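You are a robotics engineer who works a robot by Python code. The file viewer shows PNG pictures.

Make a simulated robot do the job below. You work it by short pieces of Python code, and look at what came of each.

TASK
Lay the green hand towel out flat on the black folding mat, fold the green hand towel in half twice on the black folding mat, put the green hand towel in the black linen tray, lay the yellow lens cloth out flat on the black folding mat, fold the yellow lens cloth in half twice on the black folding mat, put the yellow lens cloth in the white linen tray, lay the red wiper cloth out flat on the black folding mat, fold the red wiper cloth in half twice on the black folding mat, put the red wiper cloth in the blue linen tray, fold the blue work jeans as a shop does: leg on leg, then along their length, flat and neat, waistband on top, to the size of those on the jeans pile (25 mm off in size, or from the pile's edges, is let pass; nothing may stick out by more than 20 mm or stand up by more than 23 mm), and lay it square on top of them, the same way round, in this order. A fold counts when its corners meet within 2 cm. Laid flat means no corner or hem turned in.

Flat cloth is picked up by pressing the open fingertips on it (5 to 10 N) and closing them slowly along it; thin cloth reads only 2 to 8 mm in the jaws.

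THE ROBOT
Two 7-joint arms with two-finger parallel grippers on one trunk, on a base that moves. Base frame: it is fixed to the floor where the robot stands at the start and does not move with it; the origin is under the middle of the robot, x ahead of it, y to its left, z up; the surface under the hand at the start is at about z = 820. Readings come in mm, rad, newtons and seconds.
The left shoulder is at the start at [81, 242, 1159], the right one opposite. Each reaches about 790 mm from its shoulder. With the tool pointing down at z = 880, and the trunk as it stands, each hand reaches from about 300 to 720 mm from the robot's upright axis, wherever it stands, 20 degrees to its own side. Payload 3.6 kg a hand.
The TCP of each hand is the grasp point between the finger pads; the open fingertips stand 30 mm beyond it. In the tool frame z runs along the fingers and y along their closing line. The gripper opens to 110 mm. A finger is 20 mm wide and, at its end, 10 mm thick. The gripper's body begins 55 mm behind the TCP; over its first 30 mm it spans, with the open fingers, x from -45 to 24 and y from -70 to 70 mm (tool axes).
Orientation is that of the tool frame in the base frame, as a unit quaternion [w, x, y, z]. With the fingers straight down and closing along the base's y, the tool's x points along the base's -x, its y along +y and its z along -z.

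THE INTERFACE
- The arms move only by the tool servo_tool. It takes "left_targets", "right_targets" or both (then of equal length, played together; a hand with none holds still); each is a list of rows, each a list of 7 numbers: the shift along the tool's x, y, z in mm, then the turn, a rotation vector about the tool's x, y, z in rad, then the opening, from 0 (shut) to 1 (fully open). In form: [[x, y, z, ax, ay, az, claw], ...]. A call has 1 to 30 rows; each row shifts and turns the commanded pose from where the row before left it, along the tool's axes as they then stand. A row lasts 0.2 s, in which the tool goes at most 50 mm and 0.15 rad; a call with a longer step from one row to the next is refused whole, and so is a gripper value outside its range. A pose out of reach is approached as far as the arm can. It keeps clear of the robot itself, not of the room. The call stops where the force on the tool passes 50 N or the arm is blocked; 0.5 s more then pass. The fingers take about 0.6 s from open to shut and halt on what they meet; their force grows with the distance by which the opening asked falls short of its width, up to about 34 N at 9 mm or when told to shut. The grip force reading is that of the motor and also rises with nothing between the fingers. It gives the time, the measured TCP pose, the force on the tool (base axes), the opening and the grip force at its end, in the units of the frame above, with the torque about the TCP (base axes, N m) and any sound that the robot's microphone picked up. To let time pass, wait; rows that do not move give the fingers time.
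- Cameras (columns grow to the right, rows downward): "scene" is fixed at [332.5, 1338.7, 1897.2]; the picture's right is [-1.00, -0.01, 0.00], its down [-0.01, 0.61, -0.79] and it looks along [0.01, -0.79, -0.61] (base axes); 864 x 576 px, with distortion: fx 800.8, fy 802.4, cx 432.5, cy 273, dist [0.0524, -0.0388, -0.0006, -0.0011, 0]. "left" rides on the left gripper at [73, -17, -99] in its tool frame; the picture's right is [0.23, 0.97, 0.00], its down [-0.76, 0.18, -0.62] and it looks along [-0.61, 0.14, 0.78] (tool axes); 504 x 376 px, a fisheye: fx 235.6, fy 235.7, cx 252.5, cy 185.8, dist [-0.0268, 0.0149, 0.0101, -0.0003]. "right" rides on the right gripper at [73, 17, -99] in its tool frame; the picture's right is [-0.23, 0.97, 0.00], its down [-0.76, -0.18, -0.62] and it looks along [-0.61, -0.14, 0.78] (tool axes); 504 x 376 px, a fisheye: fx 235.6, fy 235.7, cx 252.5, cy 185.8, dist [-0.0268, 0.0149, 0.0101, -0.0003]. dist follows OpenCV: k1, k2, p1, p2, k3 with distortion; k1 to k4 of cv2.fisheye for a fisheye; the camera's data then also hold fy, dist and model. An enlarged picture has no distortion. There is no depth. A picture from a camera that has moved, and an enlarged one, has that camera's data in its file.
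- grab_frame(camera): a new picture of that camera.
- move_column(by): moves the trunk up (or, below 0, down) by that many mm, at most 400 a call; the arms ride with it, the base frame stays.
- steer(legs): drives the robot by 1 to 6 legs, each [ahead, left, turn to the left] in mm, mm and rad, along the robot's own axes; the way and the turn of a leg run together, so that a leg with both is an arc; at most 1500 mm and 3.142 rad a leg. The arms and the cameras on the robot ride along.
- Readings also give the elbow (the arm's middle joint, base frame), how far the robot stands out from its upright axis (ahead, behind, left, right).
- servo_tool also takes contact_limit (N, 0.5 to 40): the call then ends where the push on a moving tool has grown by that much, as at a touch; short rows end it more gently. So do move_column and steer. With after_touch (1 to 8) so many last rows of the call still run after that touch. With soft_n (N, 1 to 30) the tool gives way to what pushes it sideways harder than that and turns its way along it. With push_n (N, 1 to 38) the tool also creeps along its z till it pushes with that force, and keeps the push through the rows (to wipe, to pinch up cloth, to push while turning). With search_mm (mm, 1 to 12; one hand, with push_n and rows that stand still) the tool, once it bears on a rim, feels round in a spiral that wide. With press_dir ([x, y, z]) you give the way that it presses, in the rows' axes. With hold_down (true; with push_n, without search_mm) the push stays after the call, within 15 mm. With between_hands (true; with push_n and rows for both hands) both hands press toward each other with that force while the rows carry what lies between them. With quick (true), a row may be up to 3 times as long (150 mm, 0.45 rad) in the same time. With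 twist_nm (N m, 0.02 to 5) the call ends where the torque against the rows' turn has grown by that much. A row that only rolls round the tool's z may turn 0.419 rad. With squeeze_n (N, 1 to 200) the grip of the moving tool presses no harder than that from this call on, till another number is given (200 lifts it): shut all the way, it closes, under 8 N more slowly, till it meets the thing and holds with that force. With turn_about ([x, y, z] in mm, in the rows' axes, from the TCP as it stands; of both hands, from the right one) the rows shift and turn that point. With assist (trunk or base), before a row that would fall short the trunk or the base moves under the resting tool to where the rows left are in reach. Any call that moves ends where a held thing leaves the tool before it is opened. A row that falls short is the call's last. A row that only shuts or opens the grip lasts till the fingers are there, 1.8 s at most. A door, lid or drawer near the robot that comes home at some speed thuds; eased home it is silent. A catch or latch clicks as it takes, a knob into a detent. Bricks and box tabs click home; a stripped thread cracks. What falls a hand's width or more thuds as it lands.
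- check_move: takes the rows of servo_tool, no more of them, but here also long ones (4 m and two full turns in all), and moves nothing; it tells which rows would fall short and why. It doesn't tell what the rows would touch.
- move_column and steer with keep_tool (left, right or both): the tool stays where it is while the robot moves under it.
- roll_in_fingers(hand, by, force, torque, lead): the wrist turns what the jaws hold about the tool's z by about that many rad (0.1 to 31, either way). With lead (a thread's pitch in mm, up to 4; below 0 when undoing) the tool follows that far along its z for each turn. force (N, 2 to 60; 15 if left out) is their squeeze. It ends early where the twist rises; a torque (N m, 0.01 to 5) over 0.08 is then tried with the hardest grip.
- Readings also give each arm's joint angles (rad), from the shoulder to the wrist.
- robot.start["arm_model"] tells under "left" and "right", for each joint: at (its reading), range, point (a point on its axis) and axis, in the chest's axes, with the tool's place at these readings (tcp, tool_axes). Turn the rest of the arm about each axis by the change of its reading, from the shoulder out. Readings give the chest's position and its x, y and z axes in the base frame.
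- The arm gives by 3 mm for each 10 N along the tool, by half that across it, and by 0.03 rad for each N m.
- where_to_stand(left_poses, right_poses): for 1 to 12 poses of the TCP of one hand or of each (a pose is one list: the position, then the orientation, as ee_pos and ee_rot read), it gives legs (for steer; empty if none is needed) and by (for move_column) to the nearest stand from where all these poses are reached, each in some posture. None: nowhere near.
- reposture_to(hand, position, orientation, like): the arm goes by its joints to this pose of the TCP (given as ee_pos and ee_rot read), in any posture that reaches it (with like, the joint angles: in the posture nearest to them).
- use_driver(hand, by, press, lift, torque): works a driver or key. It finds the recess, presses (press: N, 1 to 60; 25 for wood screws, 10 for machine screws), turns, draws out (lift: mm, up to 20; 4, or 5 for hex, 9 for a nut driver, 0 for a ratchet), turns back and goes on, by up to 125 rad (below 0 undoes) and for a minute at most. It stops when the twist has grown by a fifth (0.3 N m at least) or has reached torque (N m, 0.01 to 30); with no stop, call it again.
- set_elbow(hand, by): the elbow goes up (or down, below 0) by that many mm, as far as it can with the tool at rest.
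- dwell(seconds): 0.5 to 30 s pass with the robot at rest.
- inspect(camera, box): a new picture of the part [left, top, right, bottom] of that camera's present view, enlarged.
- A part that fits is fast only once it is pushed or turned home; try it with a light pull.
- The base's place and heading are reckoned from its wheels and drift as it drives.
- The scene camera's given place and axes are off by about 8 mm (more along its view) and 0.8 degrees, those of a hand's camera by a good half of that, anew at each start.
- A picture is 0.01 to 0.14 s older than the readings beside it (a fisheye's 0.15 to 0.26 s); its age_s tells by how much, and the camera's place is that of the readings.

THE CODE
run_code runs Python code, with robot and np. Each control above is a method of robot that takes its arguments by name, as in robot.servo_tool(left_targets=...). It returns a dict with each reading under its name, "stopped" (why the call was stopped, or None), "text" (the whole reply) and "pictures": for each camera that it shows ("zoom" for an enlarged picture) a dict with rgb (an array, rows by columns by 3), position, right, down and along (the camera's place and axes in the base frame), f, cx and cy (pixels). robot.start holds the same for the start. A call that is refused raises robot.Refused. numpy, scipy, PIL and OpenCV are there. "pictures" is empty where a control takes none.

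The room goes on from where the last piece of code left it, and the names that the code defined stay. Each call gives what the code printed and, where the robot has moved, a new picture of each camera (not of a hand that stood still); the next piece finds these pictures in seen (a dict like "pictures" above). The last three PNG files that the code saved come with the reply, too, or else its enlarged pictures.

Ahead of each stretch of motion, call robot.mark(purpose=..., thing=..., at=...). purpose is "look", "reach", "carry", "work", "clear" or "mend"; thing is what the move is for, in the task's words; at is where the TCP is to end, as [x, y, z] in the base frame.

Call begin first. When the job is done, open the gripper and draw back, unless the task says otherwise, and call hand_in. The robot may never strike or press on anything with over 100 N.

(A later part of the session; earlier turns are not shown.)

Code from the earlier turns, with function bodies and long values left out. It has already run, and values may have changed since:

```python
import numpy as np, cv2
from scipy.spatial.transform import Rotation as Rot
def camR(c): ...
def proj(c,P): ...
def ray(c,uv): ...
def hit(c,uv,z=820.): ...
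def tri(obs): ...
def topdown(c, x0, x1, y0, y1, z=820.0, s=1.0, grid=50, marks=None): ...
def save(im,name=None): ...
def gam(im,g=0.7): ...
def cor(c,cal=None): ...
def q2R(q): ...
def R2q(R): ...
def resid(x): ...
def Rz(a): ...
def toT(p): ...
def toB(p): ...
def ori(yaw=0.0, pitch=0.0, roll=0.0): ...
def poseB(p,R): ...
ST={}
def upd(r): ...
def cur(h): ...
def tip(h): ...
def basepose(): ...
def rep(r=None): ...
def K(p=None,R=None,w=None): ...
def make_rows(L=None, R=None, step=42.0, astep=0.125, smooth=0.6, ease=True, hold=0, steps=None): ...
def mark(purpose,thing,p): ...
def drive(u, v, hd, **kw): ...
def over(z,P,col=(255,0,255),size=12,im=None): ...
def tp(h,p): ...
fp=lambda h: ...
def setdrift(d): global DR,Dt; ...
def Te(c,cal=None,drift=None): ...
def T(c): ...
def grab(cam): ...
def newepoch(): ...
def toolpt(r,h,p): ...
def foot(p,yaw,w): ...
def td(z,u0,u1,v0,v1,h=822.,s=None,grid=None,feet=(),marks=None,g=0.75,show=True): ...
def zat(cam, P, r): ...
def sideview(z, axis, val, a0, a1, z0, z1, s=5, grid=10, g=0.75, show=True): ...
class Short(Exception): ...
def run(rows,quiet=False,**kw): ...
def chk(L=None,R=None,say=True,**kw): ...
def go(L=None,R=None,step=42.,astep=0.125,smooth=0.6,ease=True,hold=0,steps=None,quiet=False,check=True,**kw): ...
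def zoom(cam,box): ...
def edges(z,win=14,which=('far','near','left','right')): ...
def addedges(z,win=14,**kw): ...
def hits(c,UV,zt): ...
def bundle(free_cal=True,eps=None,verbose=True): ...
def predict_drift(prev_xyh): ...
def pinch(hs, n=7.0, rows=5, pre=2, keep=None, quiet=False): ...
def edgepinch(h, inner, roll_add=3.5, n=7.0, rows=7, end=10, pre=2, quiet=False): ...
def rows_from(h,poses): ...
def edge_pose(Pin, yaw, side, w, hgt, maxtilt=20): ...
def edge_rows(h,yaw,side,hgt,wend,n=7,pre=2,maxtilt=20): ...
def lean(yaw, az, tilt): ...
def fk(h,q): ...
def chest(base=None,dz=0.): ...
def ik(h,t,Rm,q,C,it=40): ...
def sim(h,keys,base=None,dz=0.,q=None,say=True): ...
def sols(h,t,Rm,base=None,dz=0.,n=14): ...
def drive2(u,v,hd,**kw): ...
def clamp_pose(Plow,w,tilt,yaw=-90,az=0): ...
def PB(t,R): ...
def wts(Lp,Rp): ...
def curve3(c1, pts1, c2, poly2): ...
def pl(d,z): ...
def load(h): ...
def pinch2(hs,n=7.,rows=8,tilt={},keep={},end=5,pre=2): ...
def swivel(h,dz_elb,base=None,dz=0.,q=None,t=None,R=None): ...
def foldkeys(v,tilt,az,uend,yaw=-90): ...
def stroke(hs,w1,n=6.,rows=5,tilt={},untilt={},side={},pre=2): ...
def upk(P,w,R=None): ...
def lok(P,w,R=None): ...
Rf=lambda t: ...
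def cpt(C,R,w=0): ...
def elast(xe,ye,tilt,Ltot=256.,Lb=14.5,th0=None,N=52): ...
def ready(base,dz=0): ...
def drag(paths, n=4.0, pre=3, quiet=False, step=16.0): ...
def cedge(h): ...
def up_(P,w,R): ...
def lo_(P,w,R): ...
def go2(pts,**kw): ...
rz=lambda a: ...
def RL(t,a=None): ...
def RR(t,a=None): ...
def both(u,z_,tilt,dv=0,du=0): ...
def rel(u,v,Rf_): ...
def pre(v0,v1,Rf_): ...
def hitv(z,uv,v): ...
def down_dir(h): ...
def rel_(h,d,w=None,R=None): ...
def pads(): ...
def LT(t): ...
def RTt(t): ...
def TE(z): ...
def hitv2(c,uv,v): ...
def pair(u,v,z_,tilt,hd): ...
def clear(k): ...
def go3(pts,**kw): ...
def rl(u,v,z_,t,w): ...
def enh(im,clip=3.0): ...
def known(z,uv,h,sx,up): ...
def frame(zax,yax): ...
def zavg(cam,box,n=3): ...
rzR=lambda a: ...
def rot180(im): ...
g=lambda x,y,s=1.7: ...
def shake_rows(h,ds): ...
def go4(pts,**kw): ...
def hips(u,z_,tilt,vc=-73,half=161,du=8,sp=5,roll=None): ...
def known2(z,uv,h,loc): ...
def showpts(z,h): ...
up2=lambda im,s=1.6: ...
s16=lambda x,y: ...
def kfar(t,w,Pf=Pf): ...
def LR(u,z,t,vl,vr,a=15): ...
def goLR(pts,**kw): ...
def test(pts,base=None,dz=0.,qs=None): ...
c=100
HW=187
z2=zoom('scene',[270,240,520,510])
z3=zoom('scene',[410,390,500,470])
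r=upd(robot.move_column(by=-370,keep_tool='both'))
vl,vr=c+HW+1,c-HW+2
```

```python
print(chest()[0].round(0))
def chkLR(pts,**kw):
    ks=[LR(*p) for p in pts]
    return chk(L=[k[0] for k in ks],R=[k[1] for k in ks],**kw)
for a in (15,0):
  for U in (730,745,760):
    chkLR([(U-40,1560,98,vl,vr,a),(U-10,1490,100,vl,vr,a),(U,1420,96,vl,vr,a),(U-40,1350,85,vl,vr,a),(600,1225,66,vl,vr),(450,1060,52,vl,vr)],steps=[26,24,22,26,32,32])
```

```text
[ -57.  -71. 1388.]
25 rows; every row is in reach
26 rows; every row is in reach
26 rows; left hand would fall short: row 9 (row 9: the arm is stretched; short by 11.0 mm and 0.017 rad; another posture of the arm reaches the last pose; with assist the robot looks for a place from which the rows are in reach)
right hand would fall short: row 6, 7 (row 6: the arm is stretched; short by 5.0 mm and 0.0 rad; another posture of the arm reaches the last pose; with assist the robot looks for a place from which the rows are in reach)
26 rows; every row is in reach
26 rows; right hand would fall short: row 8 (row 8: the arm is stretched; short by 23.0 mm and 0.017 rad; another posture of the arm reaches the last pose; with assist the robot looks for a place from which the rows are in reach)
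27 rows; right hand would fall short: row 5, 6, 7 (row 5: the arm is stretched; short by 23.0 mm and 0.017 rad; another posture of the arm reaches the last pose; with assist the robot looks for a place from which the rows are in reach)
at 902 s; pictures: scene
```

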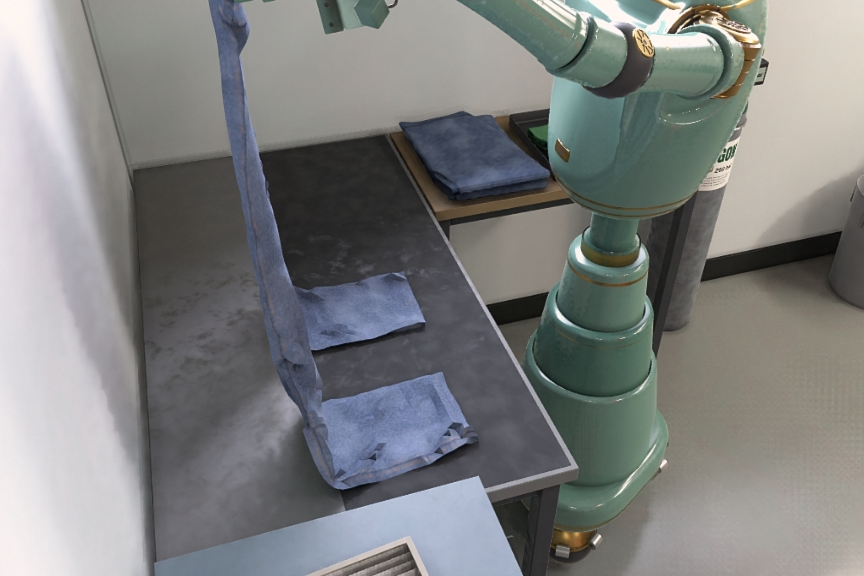

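```python
print(ST['trunk travel left (down, up)'])
U=744
goLR([(U-40,1560,98,vl,vr),(U-10,1495,100,vl,vr),(U,1410,96,vl,vr),(U-30,1345,85,vl,vr),(600,1225,66,vl,vr),(450,1060,52,vl,vr)],steps=[26,24,22,26,32,32],hold=1)
z2=zoom('scene',[100,100,620,520]); save(gam(z2['rgb'],.55))
```

```text
[-500.0, 263.0]
L tip [ 450.2  284.7 1062.6] z-ax [ 0.76 -0.21 -0.61] yaw -105 w 1.8 F [ 0.3 -0.7 -0.6] grip 34.2 elb [  37.  460. 1291.]
R tip [ 450.3  -85.5 1061.1] z-ax [ 0.76  0.2  -0.61] yaw 105 w 2.1 F [-1.3  1.  -1.1] grip 33.8 elb [ 196. -406. 1204.]
t 908.2 base [-70.935 -73.437  -0.006]
at 909 s; pictures: scene, right, left, v759.png
```

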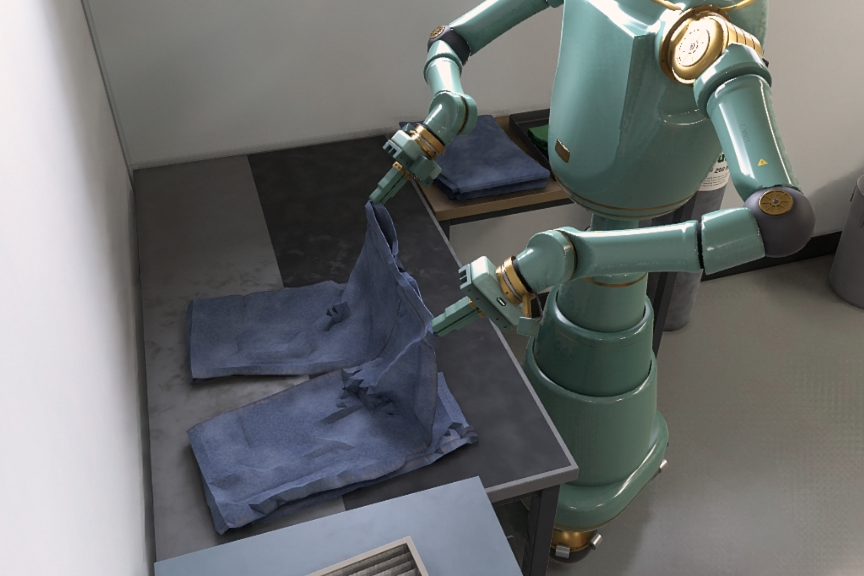

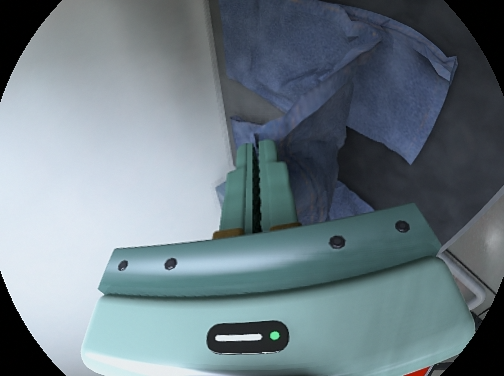

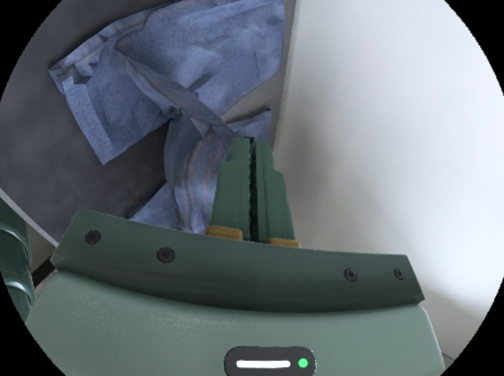

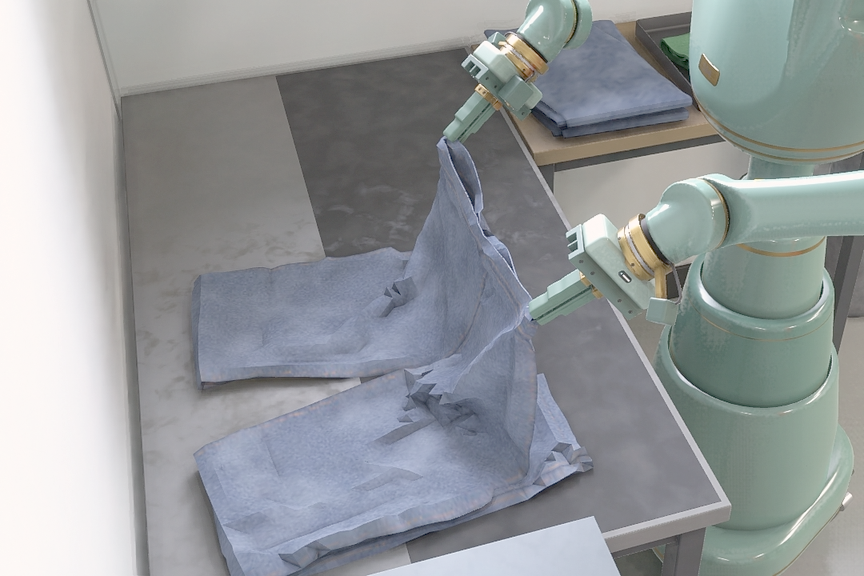

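```python
mark('work','blue work jeans',(343,285,1062))
drive2(-180,-70,-0.4)
z2=zoom('scene',[100,100,620,560]); save(gam(z2['rgb'],.55))
```

```text
L tip [ 339.4  289.9 1063.3] z-ax [ 0.76 -0.21 -0.61] yaw -105 w 1.8 F [ 0.2 -0.5 -1.2] grip 34.5 elb [ -68.  464. 1293.]
R tip [ 339.6  -82.  1062.2] z-ax [ 0.76  0.2  -0.61] yaw 105 w 2.1 F [ 0.7  1.  -1. ] grip 34.0 elb [  85. -402. 1202.]
t 910.1 base [-179.34   -66.484   -0.01 ]
predicted base [-179.341  -66.492   -0.01 ]
at 911 s; pictures: scene, right, left, v760.png
```

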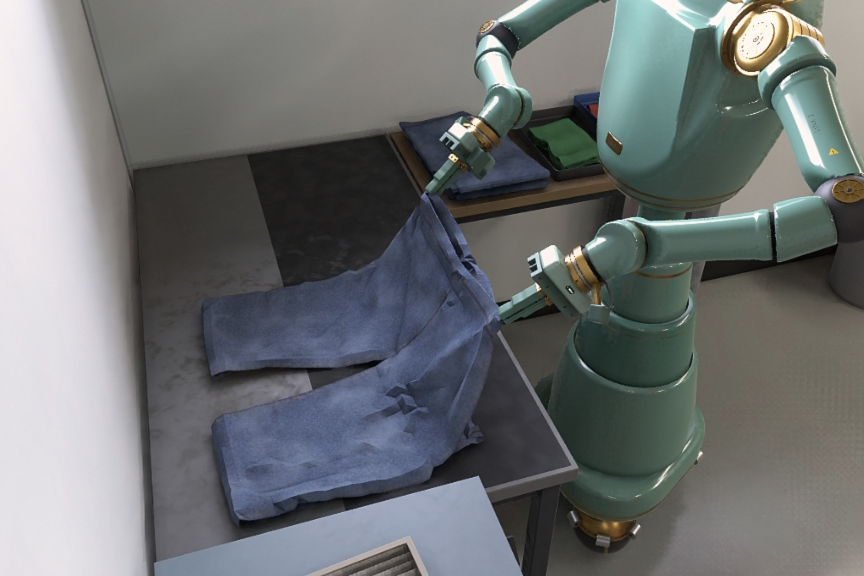

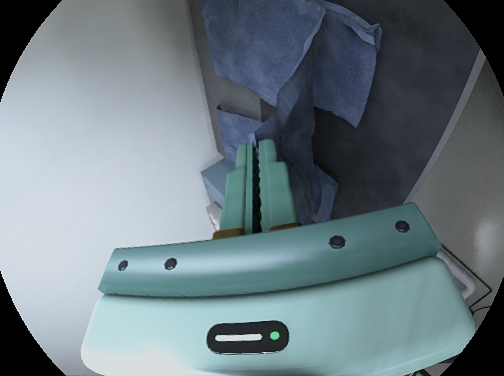

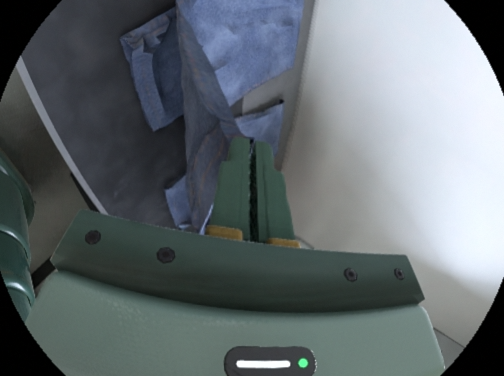

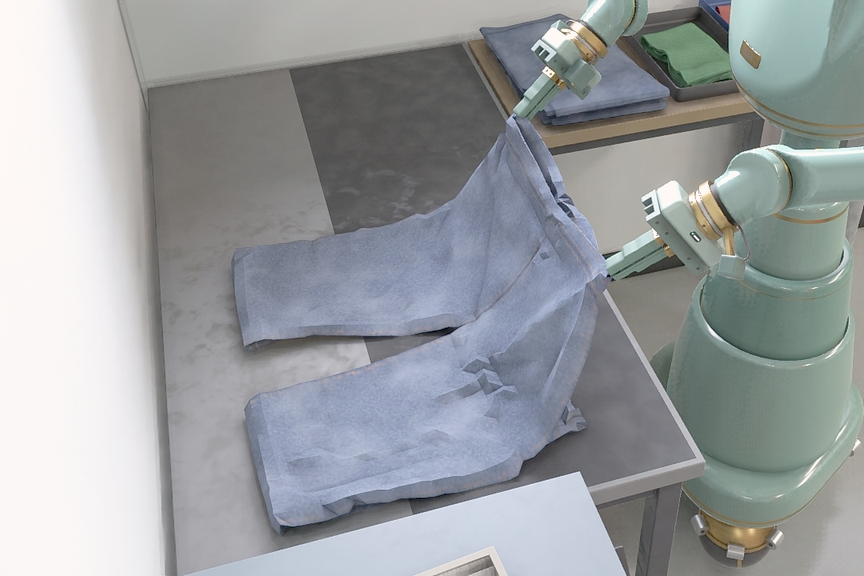

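```python
vl,vr=290,-82
mark('work','blue work jeans',(212,290,838))
go(L=[K((270,vl,955),RL(55)),K((212,vl,838),RL(58))],R=[K((270,vr,955),RR(55,22)),K((212,vr,838),RR(58,28))],step=30,hold=1)
z2=zoom('scene',[170,200,620,540]); save(gam(z2['rgb'],.55))
td(z2,170,850,-250,450,h=830,g=.6)
```

```text
L tip [213.7 289.5 836.5] z-ax [ 0.82 -0.22 -0.53] yaw -105 w 1.8 F [ 1.6 -0.6 -0.2] grip 34.3 elb [-191.  361. 1138.]
R tip [213.7 -82.  837.2] z-ax [ 0.75  0.39 -0.53] yaw 118 w 2.1 F [0.  0.7 0.3] grip 33.7 elb [  -8. -398. 1125.]
t 913.4 base [-178.931  -66.539   -0.01 ]
at 914 s; pictures: scene, right, left, v761.png, v762.png
```

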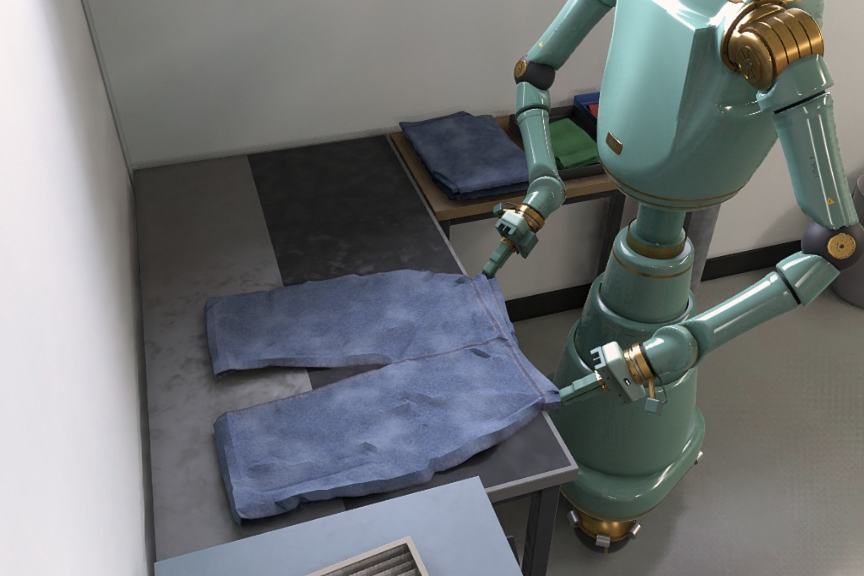

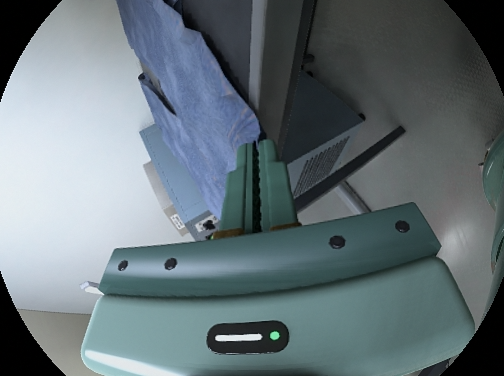

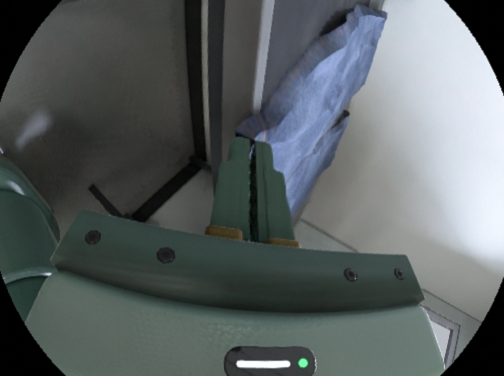

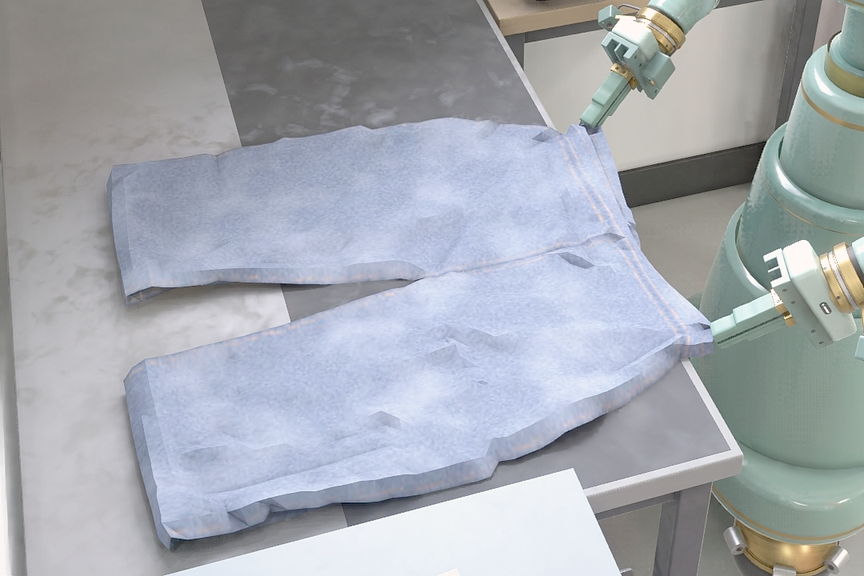

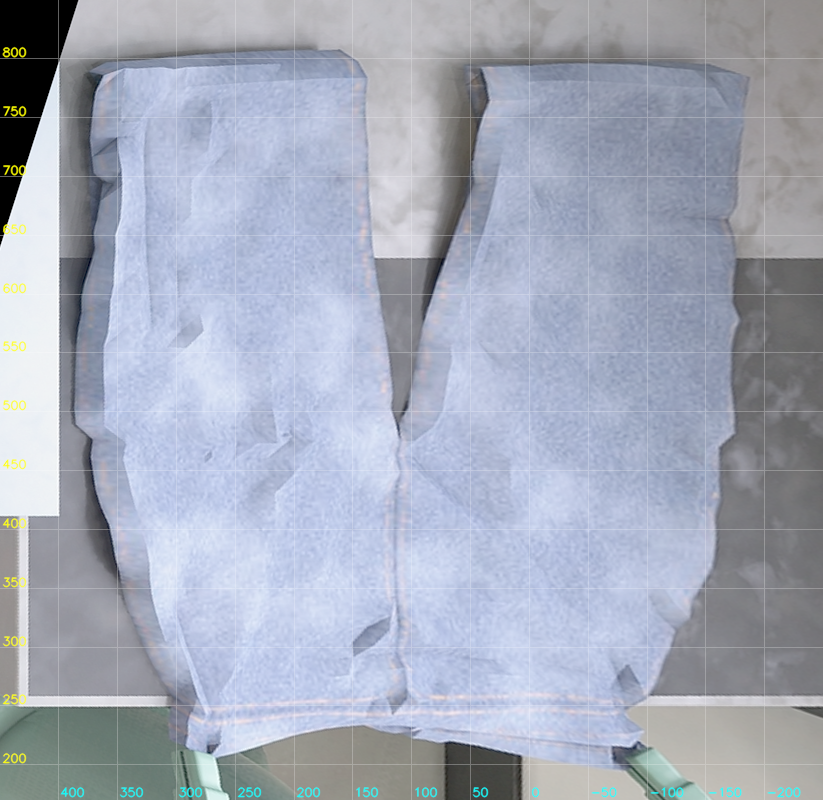

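```python
def Rroll(R,phi): return R@Rot.from_rotvec([0,0,np.radians(phi)]).as_matrix()
def arcL(th,az=-15,tilt=58,phi=None,u=213):
    t=np.radians(th); phi=th*170/180 if phi is None else phi
    return K((u,105+184*np.cos(t),837+150*np.sin(t)+6*th/180),Rroll(RL(tilt,-az),phi))
ks=[arcL(t) for t in (25,50,75,100,125,145,165,180)]
q,ok=sim('left',ks); print(ST['left_joint angles'])
chk(L=ks)
print(ks[-1][1])
```

```text
[213. 272. 901.] err 0 [-0.34  0.85 -0.37  1.73 -0.48 -0.17 -0.69] elbow [-194.  403. 1178.] wrist [  33.  320. 1018.]
[213. 223. 954.] err 0 [-0.22  1.03 -0.61  1.99 -0.39 -0.53 -0.86] elbow [-163.  433. 1210.] wrist [  33.  272. 1070.]
[213. 153. 984.] err 0 [ 0.01  0.99 -0.88  2.15 -0.22 -0.86 -1.27] elbow [-127.  422. 1196.] wrist [  33.  201. 1101.]
[213.  73. 988.] err 0 [ 0.18  0.79 -1.08  2.15 -0.15 -1.13 -1.67] elbow [ -94.  377. 1153.] wrist [  33.  121. 1105.]
[213.  -1. 964.] err 0 [ 0.3   0.57 -1.27  1.99 -0.18 -1.27 -1.98] elbow [ -60.  319. 1122.] wrist [  33.   48. 1081.]
[213. -46. 928.] err 0 [ 0.38  0.42 -1.41  1.79 -0.23 -1.3  -2.17] elbow [ -37.  276. 1110.] wrist [  33.    2. 1045.]
[213. -73. 881.] err 0 [ 0.45  0.3  -1.55  1.54 -0.29 -1.26 -2.32] elbow [ -19.  239. 1107.] wrist [ 33. -25. 998.]
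[213. -79. 843.] err 0 [ 0.49  0.23 -1.66  1.34 -0.34 -1.22 -2.41] elbow [  -9.  215. 1107.] wrist [ 33. -31. 960.]
[-0.274, 0.661, -0.298, 1.41, -0.428, 0.103, -0.627]
25 rows; left hand would fall short: row 25 (row 25: the arm would meet the other arm; short by 10.0 mm and 0.07 rad; the last pose is in reach with the trunk moved by -50.0 mm; with assist the robot looks for a place from which the rows are in reach)
[[-0.166 -0.549  0.819]
 [-0.975 -0.033 -0.219]
 [ 0.147 -0.835 -0.53 ]]
at 914 s; pictures: scene
```

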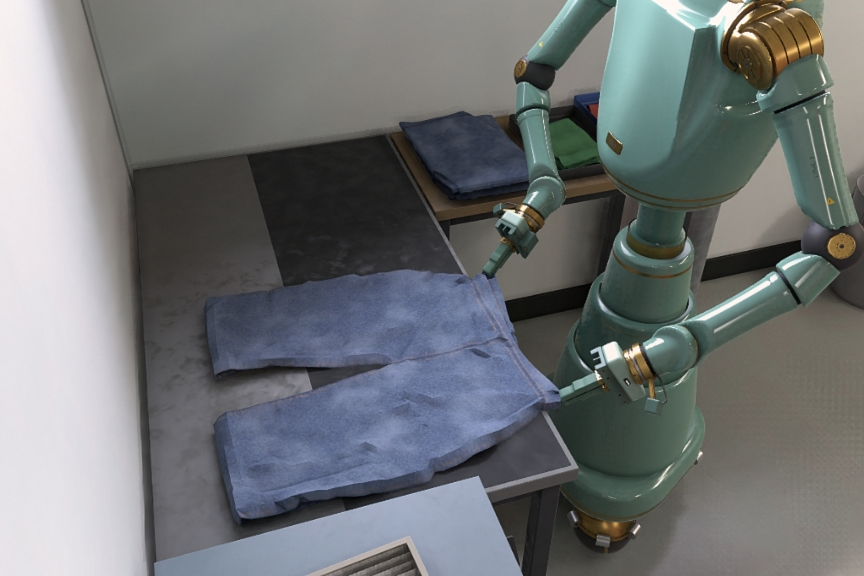

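```python
mark('work','blue work jeans',(213,-36,938))
go(L=[arcL(t) for t in (20,45,70,95,120,140)],step=30,astep=0.14,smooth=0.5,hold=1)
z2=zoom('scene',[170,200,620,540]); save(gam(z2['rgb'],.55))
```

```text
L tip [211.6 -35.7 938.1] z-ax [ 0.82 -0.22 -0.53] yaw 139 w 1.8 F [ 0.4  0.9 -0.6] grip 34.0 elb [ -50.  284. 1111.]
R tip [213.3 -82.  836.9] z-ax [ 0.75  0.4  -0.53] yaw 118 w 2.1 F [-0.7  0.8  0.2] grip 34.1 elb [  -6. -398. 1125.]
t 917.9 base [-178.931  -66.539   -0.01 ]
at 918 s; pictures: scene, left, v763.png
```

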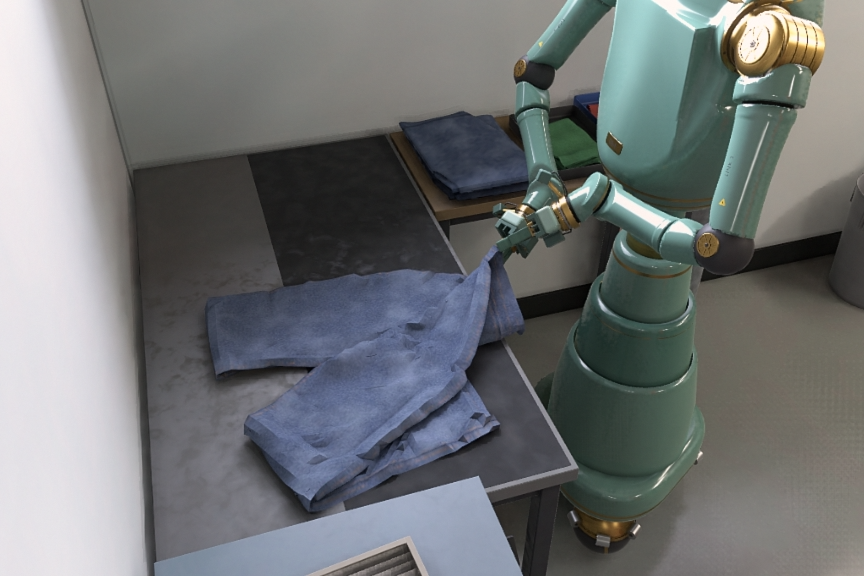

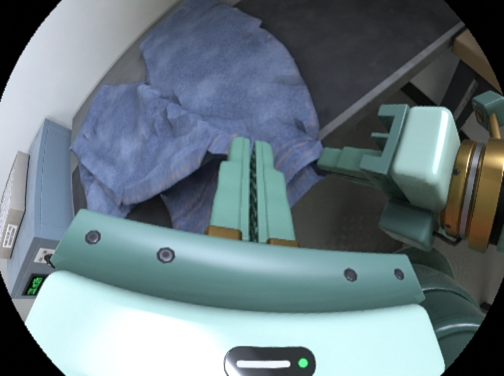

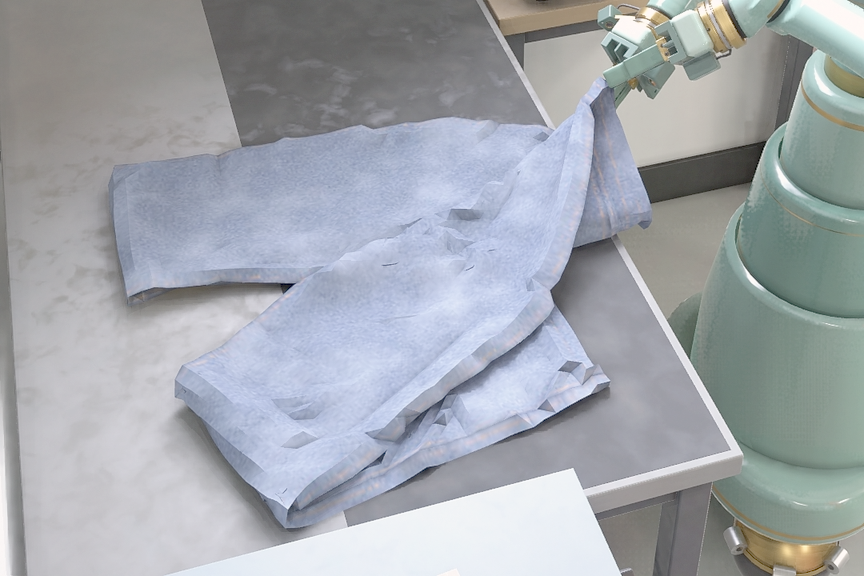

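```python
Rr=RR(58,30); pr=tip('right')
mark('clear','blue work jeans',(185,-175,835))
go(R=[K(pr,None,16),K(pr-Rr[:,2]*18,Rr,22),K((180,-175,840),RR(60,32),40)],steps=[20,20,36],smooth=0.4,quiet=True)
mark('work','blue work jeans',(213,-72,872))
go(L=[arcL(155),K((213,-72,872),arcL(172)[1])],step=26,hold=1)
z2=zat('scene',[[170,-130,830],[350,-130,830],[170,160,830],[350,160,880]],15); save(gam(z2['rgb'],.6))
z1=zoom('right',[130,20,400,290]); save(gam(z1['rgb'],.7))
z3=zoom('left',[130,20,400,290]); save(gam(z3['rgb'],.7))
```

```text
L tip [211.3 -71.9 870.7] z-ax [ 0.82 -0.22 -0.53] yaw 106 w 1.8 F [0.1 0.2 0.4] grip 33.8 elb [ -14.  238. 1106.]
R tip [ 180.4 -173.8  839. ] z-ax [ 0.74  0.46 -0.5 ] yaw 122 w 40.2 F [-1.   0.7  0.1] grip 0.2 elb [ -33. -477. 1151.]
t 922.5 base [-178.931  -66.539   -0.01 ]
at 923 s; pictures: scene, right, left, v764.png, v765.png, v766.png
```

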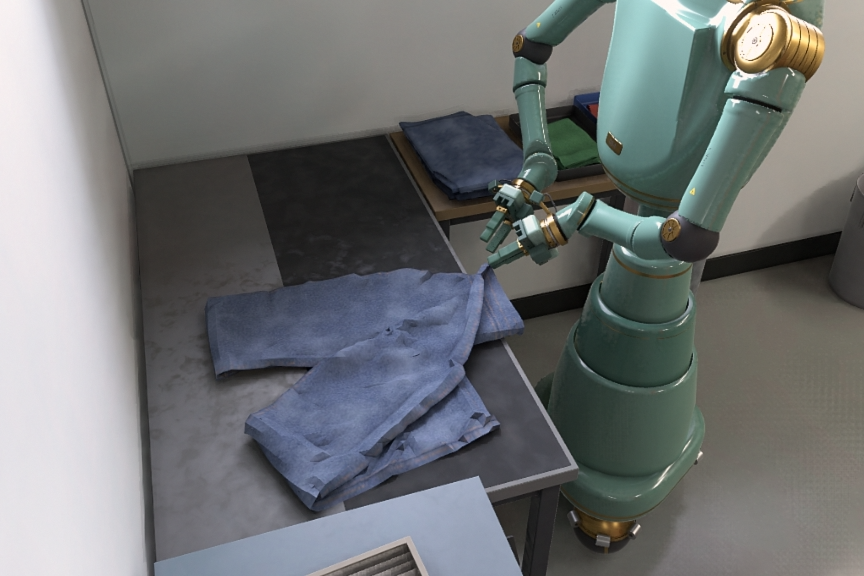

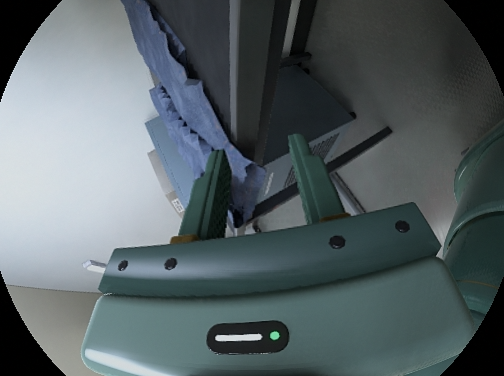

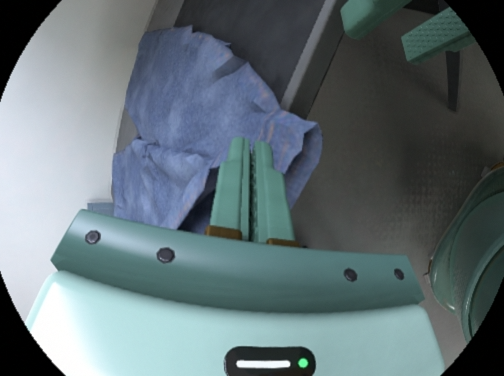

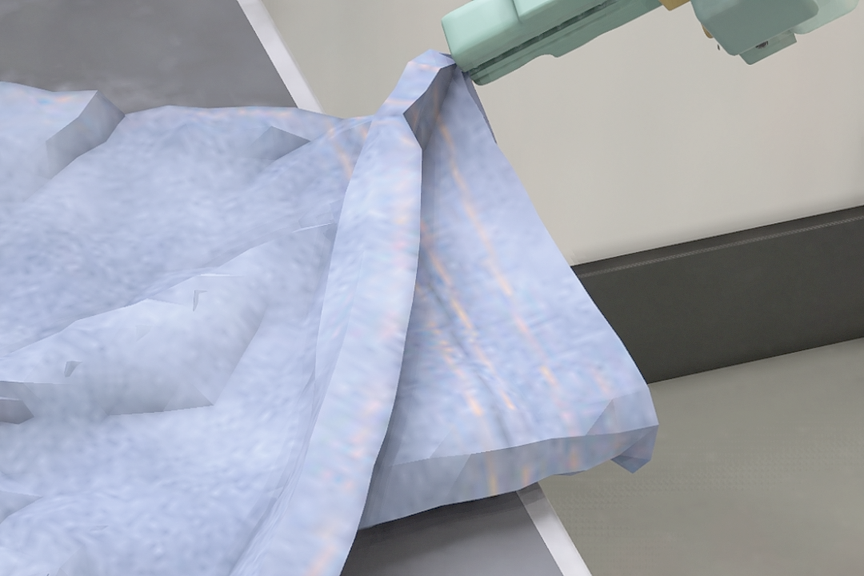

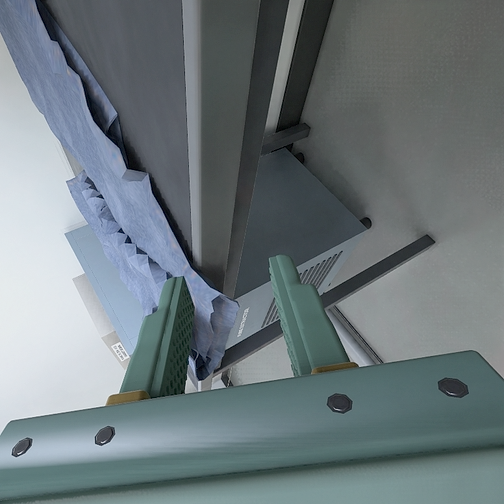

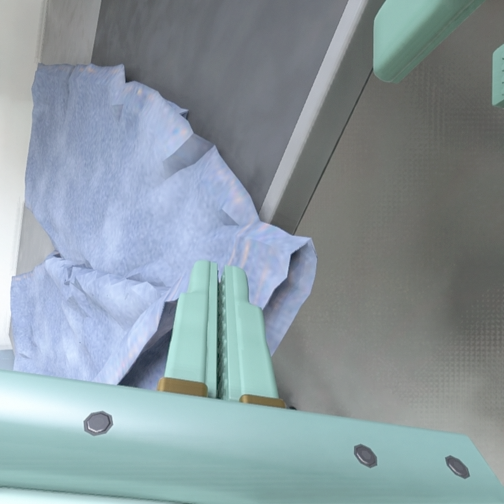

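```python
print('right corner',tri([(T(z3),(312,238)),(T(z1),(237,302))]))
print('side at table edge',tri([(T(z3),(260,220)),(T(z1),(192,275))]))
for uv in [(657,428),(632,472),(522,487)]: print(uv,hit(T(z2),uv,840).round(0),hit(T(z2),uv,825).round(0))
z3b=zoom('left',[200,90,340,230]); save(enh(gam(z3b['rgb'],.9),2))
z1b=zoom('right',[200,130,300,230]); save(enh(gam(z1b['rgb'],.7),2))
z2b=zat('scene',[tip('left')],45); save(enh(gam(z2b['rgb'],.7),2))
```

```text
right corner (array([ 204.699, -103.713,  816.244]), [2.9375722543189635, 2.9375722543188414])
side at table edge (array([ 239.303, -101.686,  830.092]), [2.3093225239102955, 2.3093225239102058])
(657, 428) [206. 104. 840.] [198.  89. 825.]
(632, 472) [222. 122. 840.] [215. 107. 825.]
(522, 487) [260. 118. 840.] [253. 103. 825.]
at 923 s; pictures: v767.png, v768.png, v769.png
```

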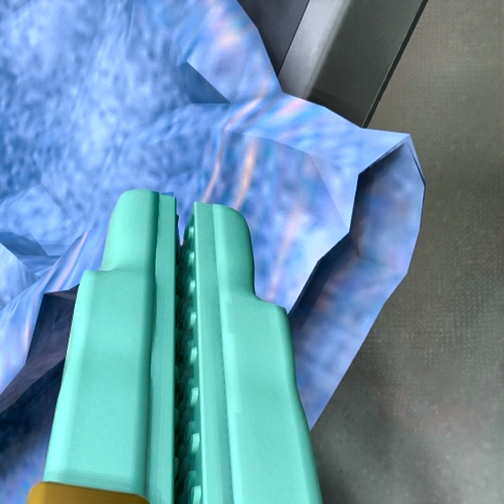

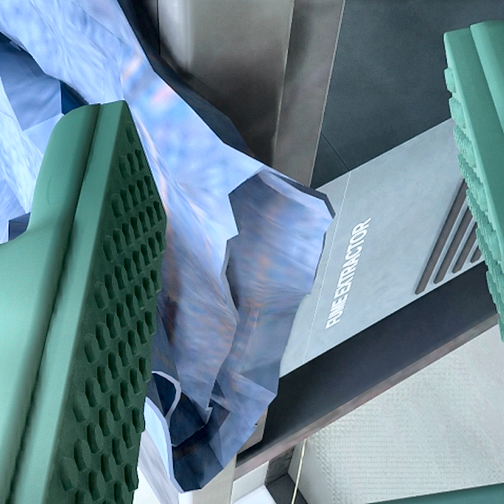

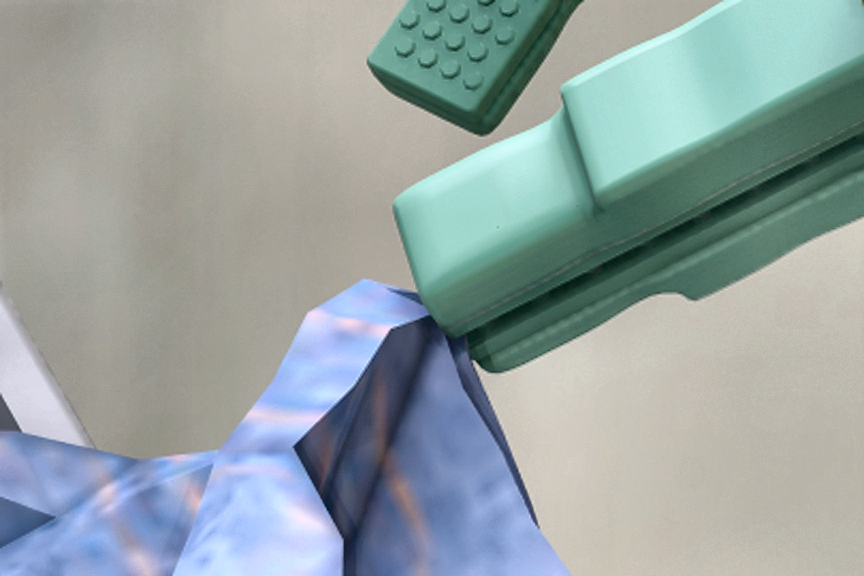

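```python
Rl=arcL(178)[1]
kR=[K((175,-200,845),RR(60,32),60)]
kL=[K((208,-87,842),Rl)]
mark('work','blue work jeans',(208,-87,842))
go(L=kL,R=kR,step=16,hold=1)
z2=zat('scene',[[170,-130,830],[350,-130,830],[170,160,830],[350,160,880]],15); save(gam(z2['rgb'],.6))
z1=zoom('right',[150,60,350,260]); save(gam(z1['rgb'],.7))
z3=zoom('left',[170,60,370,260]); save(gam(z3['rgb'],.7))
```

```text
L tip [208.4 -87.5 841.9] z-ax [ 0.82 -0.22 -0.53] yaw 97 w 1.8 F [1.3 0.6 0.4] grip 34.0 elb [ -15.  209. 1103.]
R tip [ 174.4 -199.6  845.6] z-ax [ 0.74  0.46 -0.5 ] yaw 122 w 60.2 F [ 0.8  0.4 -0.2] grip 0.1 elb [ -43. -499. 1160.]
t 923.8 base [-178.931  -66.539   -0.01 ]
at 924 s; pictures: scene, right, left, v770.png, v771.png, v772.png
```

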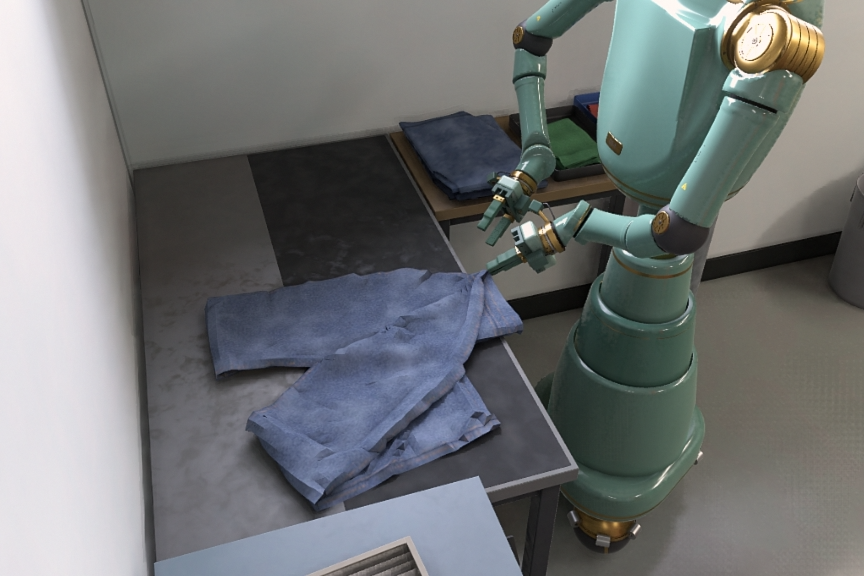

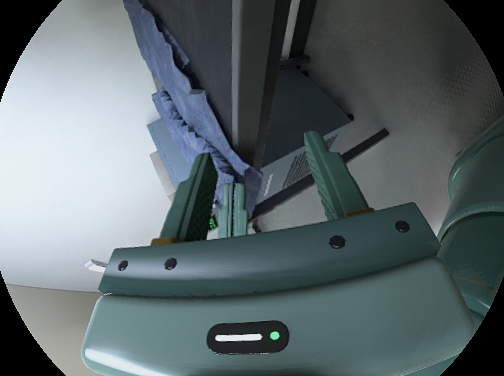

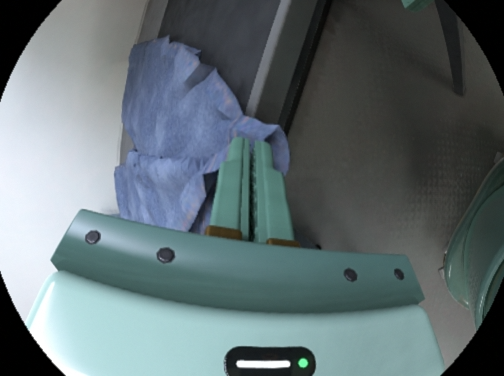

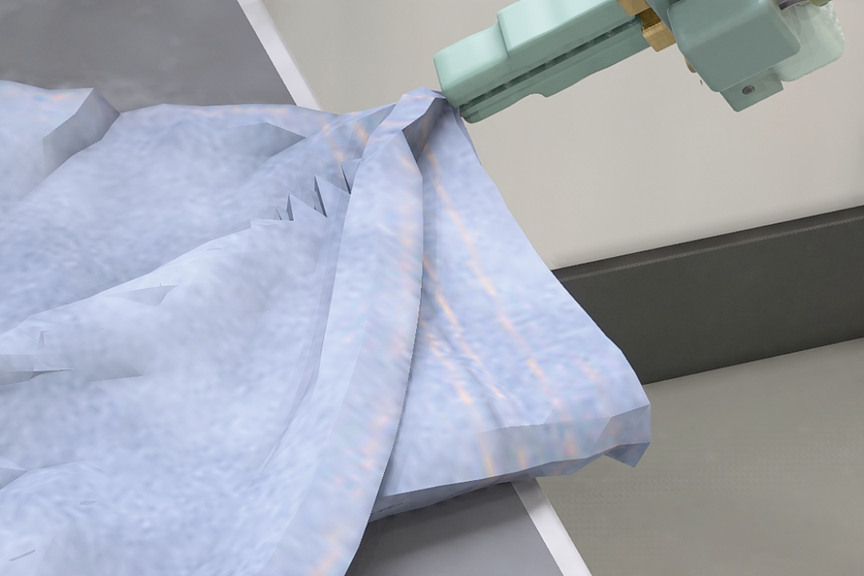

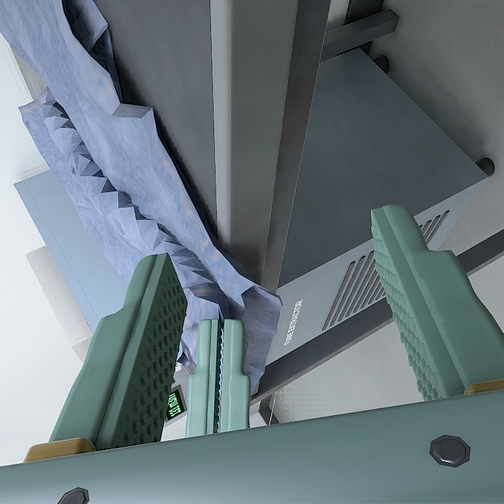

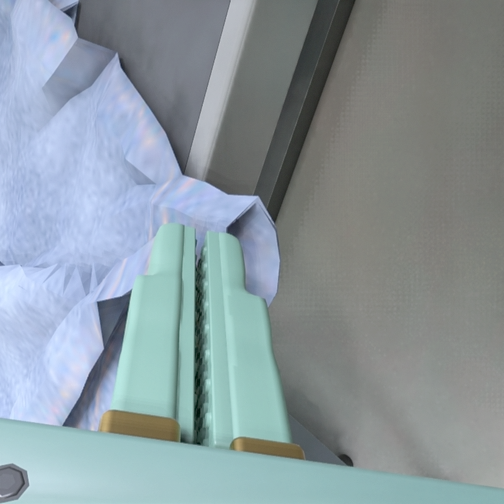

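```python
pl=tip('left')
mark('clear','blue work jeans',(170,95,850))
kL=[K(pl,None,12),K(pl-Rl[:,2]*20,Rl,18),K((172,-40,875),arcL(140)[1],30),K((168,50,870),arcL(60)[1],45),K((175,92,835),RL(60),50)]
go(L=kL,steps=[20,20,36,40,36],astep=0.14,smooth=0.4,hold=1)
z2=zat('scene',[[170,-130,830],[350,-130,830],[170,160,830],[350,160,880]],15); save(gam(z2['rgb'],.6))
z1=zoom('right',[150,60,350,260]); save(gam(z1['rgb'],.7))
z3=zoom('left',[130,40,370,280]); save(gam(z3['rgb'],.7))
```

```text
L tip [173.8  92.3 835.8] z-ax [ 0.84 -0.22 -0.5 ] yaw -105 w 49.9 F [-0.7  0.2  0.1] grip 0.2 elb [-199.  294. 1099.]
R tip [ 174.4 -199.9  845.4] z-ax [ 0.74  0.46 -0.5 ] yaw 122 w 60.2 F [-0.2 -0.6  0.4] grip 0.1 elb [ -43. -499. 1160.]
t 928.9 base [-178.931  -66.539   -0.01 ]
at 929 s; pictures: scene, left, v773.png, v774.png, v775.png
```

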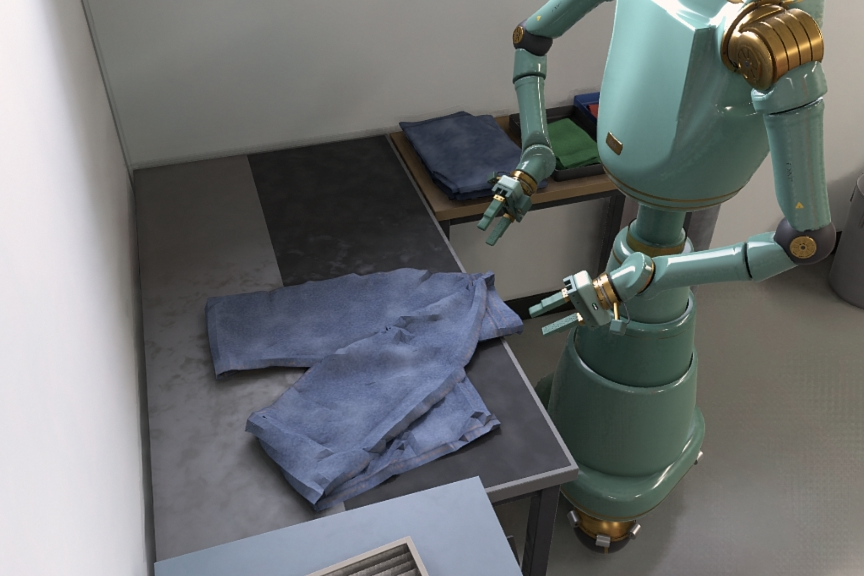

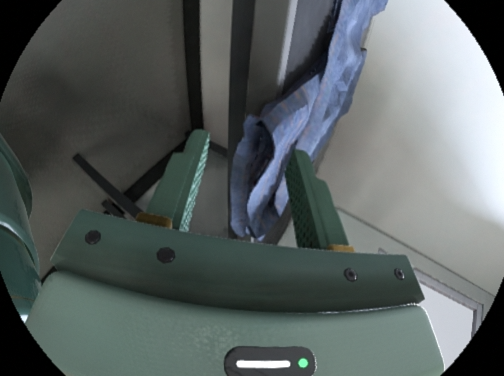

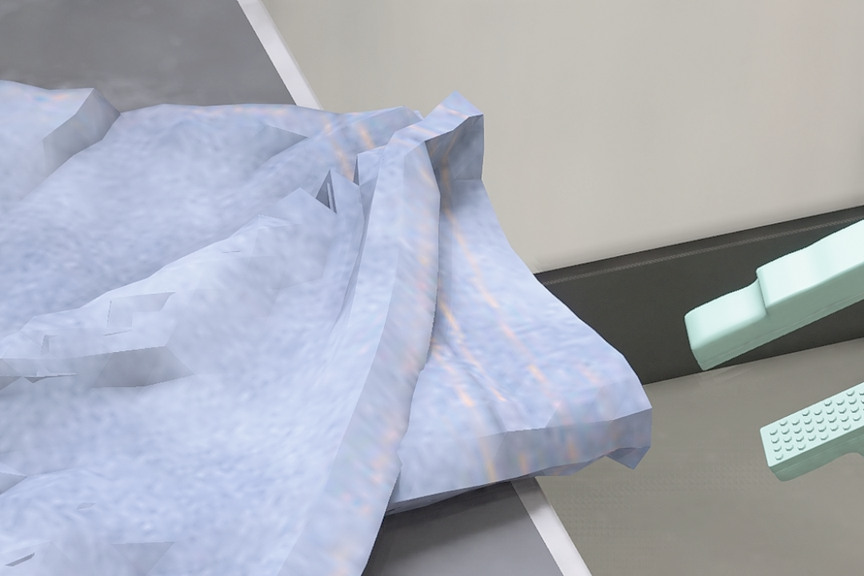

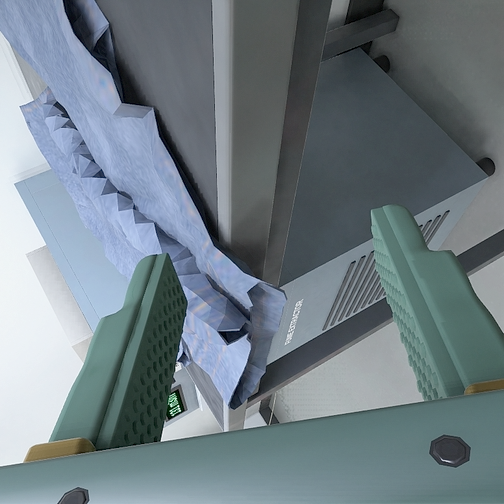

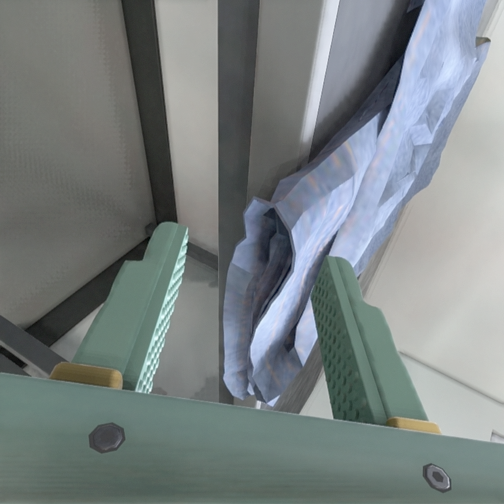

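```python
zs_=zat('scene',[[190,-120,830],[270,-120,830],[190,-30,830],[270,-30,870]],12); save(enh(gam(zs_['rgb'],.7),2))
zr_=zoom('right',[215,150,285,230]); save(enh(gam(zr_['rgb'],.7),2))
print('fold a',tri([(T(z2),(635,468)),(T(z3),(250,200))]))
print('fold b',tri([(T(z2),(651,442)),(T(z3),(273,205))]))
print('fold c',tri([(T(z2),(650,408)),(T(z3),(290,240))]))
print('left corner',tri([(T(z2),(457,92)),(T(z1),(220,332))]),tri([(T(z2),(484,114)),(T(z1),(226,345))]))
print('left corner',tri([(T(z2),(484,180)),(T(z1),(247,332))]))
```

```text
fold a (array([206.38 ,  91.034, 812.795]), [1.8776152287606973, 1.877615228760457])
fold b (array([203.353,  95.401, 826.523]), [1.0034728367095413, 1.0034728367094286])
fold c (array([200.58 ,  86.508, 836.845]), [3.4547309847090437, 3.4547309847092267])
left corner (array([210.175, -76.775, 848.234]), [1.8850309692969873, 1.885030969296936]) (array([205.542, -63.589, 846.814]), [2.600013210320877, 2.600013210320825])
left corner (array([210.597, -49.575, 828.298]), [3.216669279896611, 3.2166692798966237])
at 929 s; pictures: v776.png, v777.png
```

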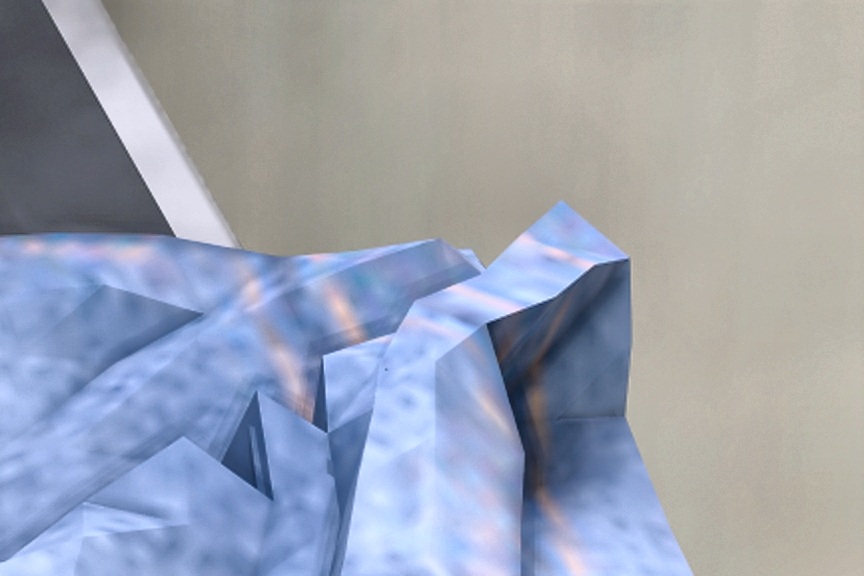

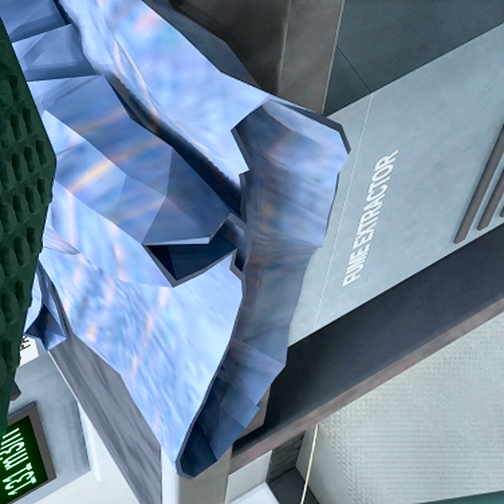

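```python
print(lo_((232,80,800),56,RL(60)))
RLk=RL(60,12); RRk=RR(60,12)
mark('reach','blue work jeans',(236,79,829))
kL=[lo_((185,91,798),56,RLk),lo_((228,81,800),56,RLk),lo_((233,80,814),40,RLk),K((236,79,828),RLk,12)]
kR=[K((172,-160,842),RR(60,26),60),K((172,-120,838),RR(60,20),60)]
go(L=kL,R=kR,steps=[30,26,14,10],smooth=0.4,quiet=True)
r=run({'left_targets':[[0,0,0,0,0,0,0]]*3})
z2=zat('scene',[[170,-130,830],[350,-130,830],[170,160,830],[350,160,880]],15); save(gam(z2['rgb'],.6))
z1=zoom('right',[150,60,350,260]); save(gam(z1['rgb'],.7))
z3=zoom('left',[170,60,370,260]); save(gam(z3['rgb'],.7))
```

```text
(array([245.523,  76.377, 824.249]), array([[ 0.259,  0.483,  0.837],
       [ 0.966, -0.129, -0.224],
       [ 0.   ,  0.866, -0.5  ]]), 56)
L tip [237.3  78.3 829.8] z-ax [ 0.85 -0.18 -0.49] yaw -102 w 8.2 F [0.9 0.5 0.5] grip 18.8 elb [-152.  265. 1088.]
R tip [ 172.7 -121.6  836.9] z-ax [ 0.81  0.3  -0.5 ] yaw 110 w 60.2 F [-0.3  0.   0.3] grip 0.2 elb [ -49. -420. 1111.]
t 931.4 base [-178.931  -66.539   -0.01 ]
at 931 s; pictures: scene, right, left, v778.png, v779.png, v780.png
```

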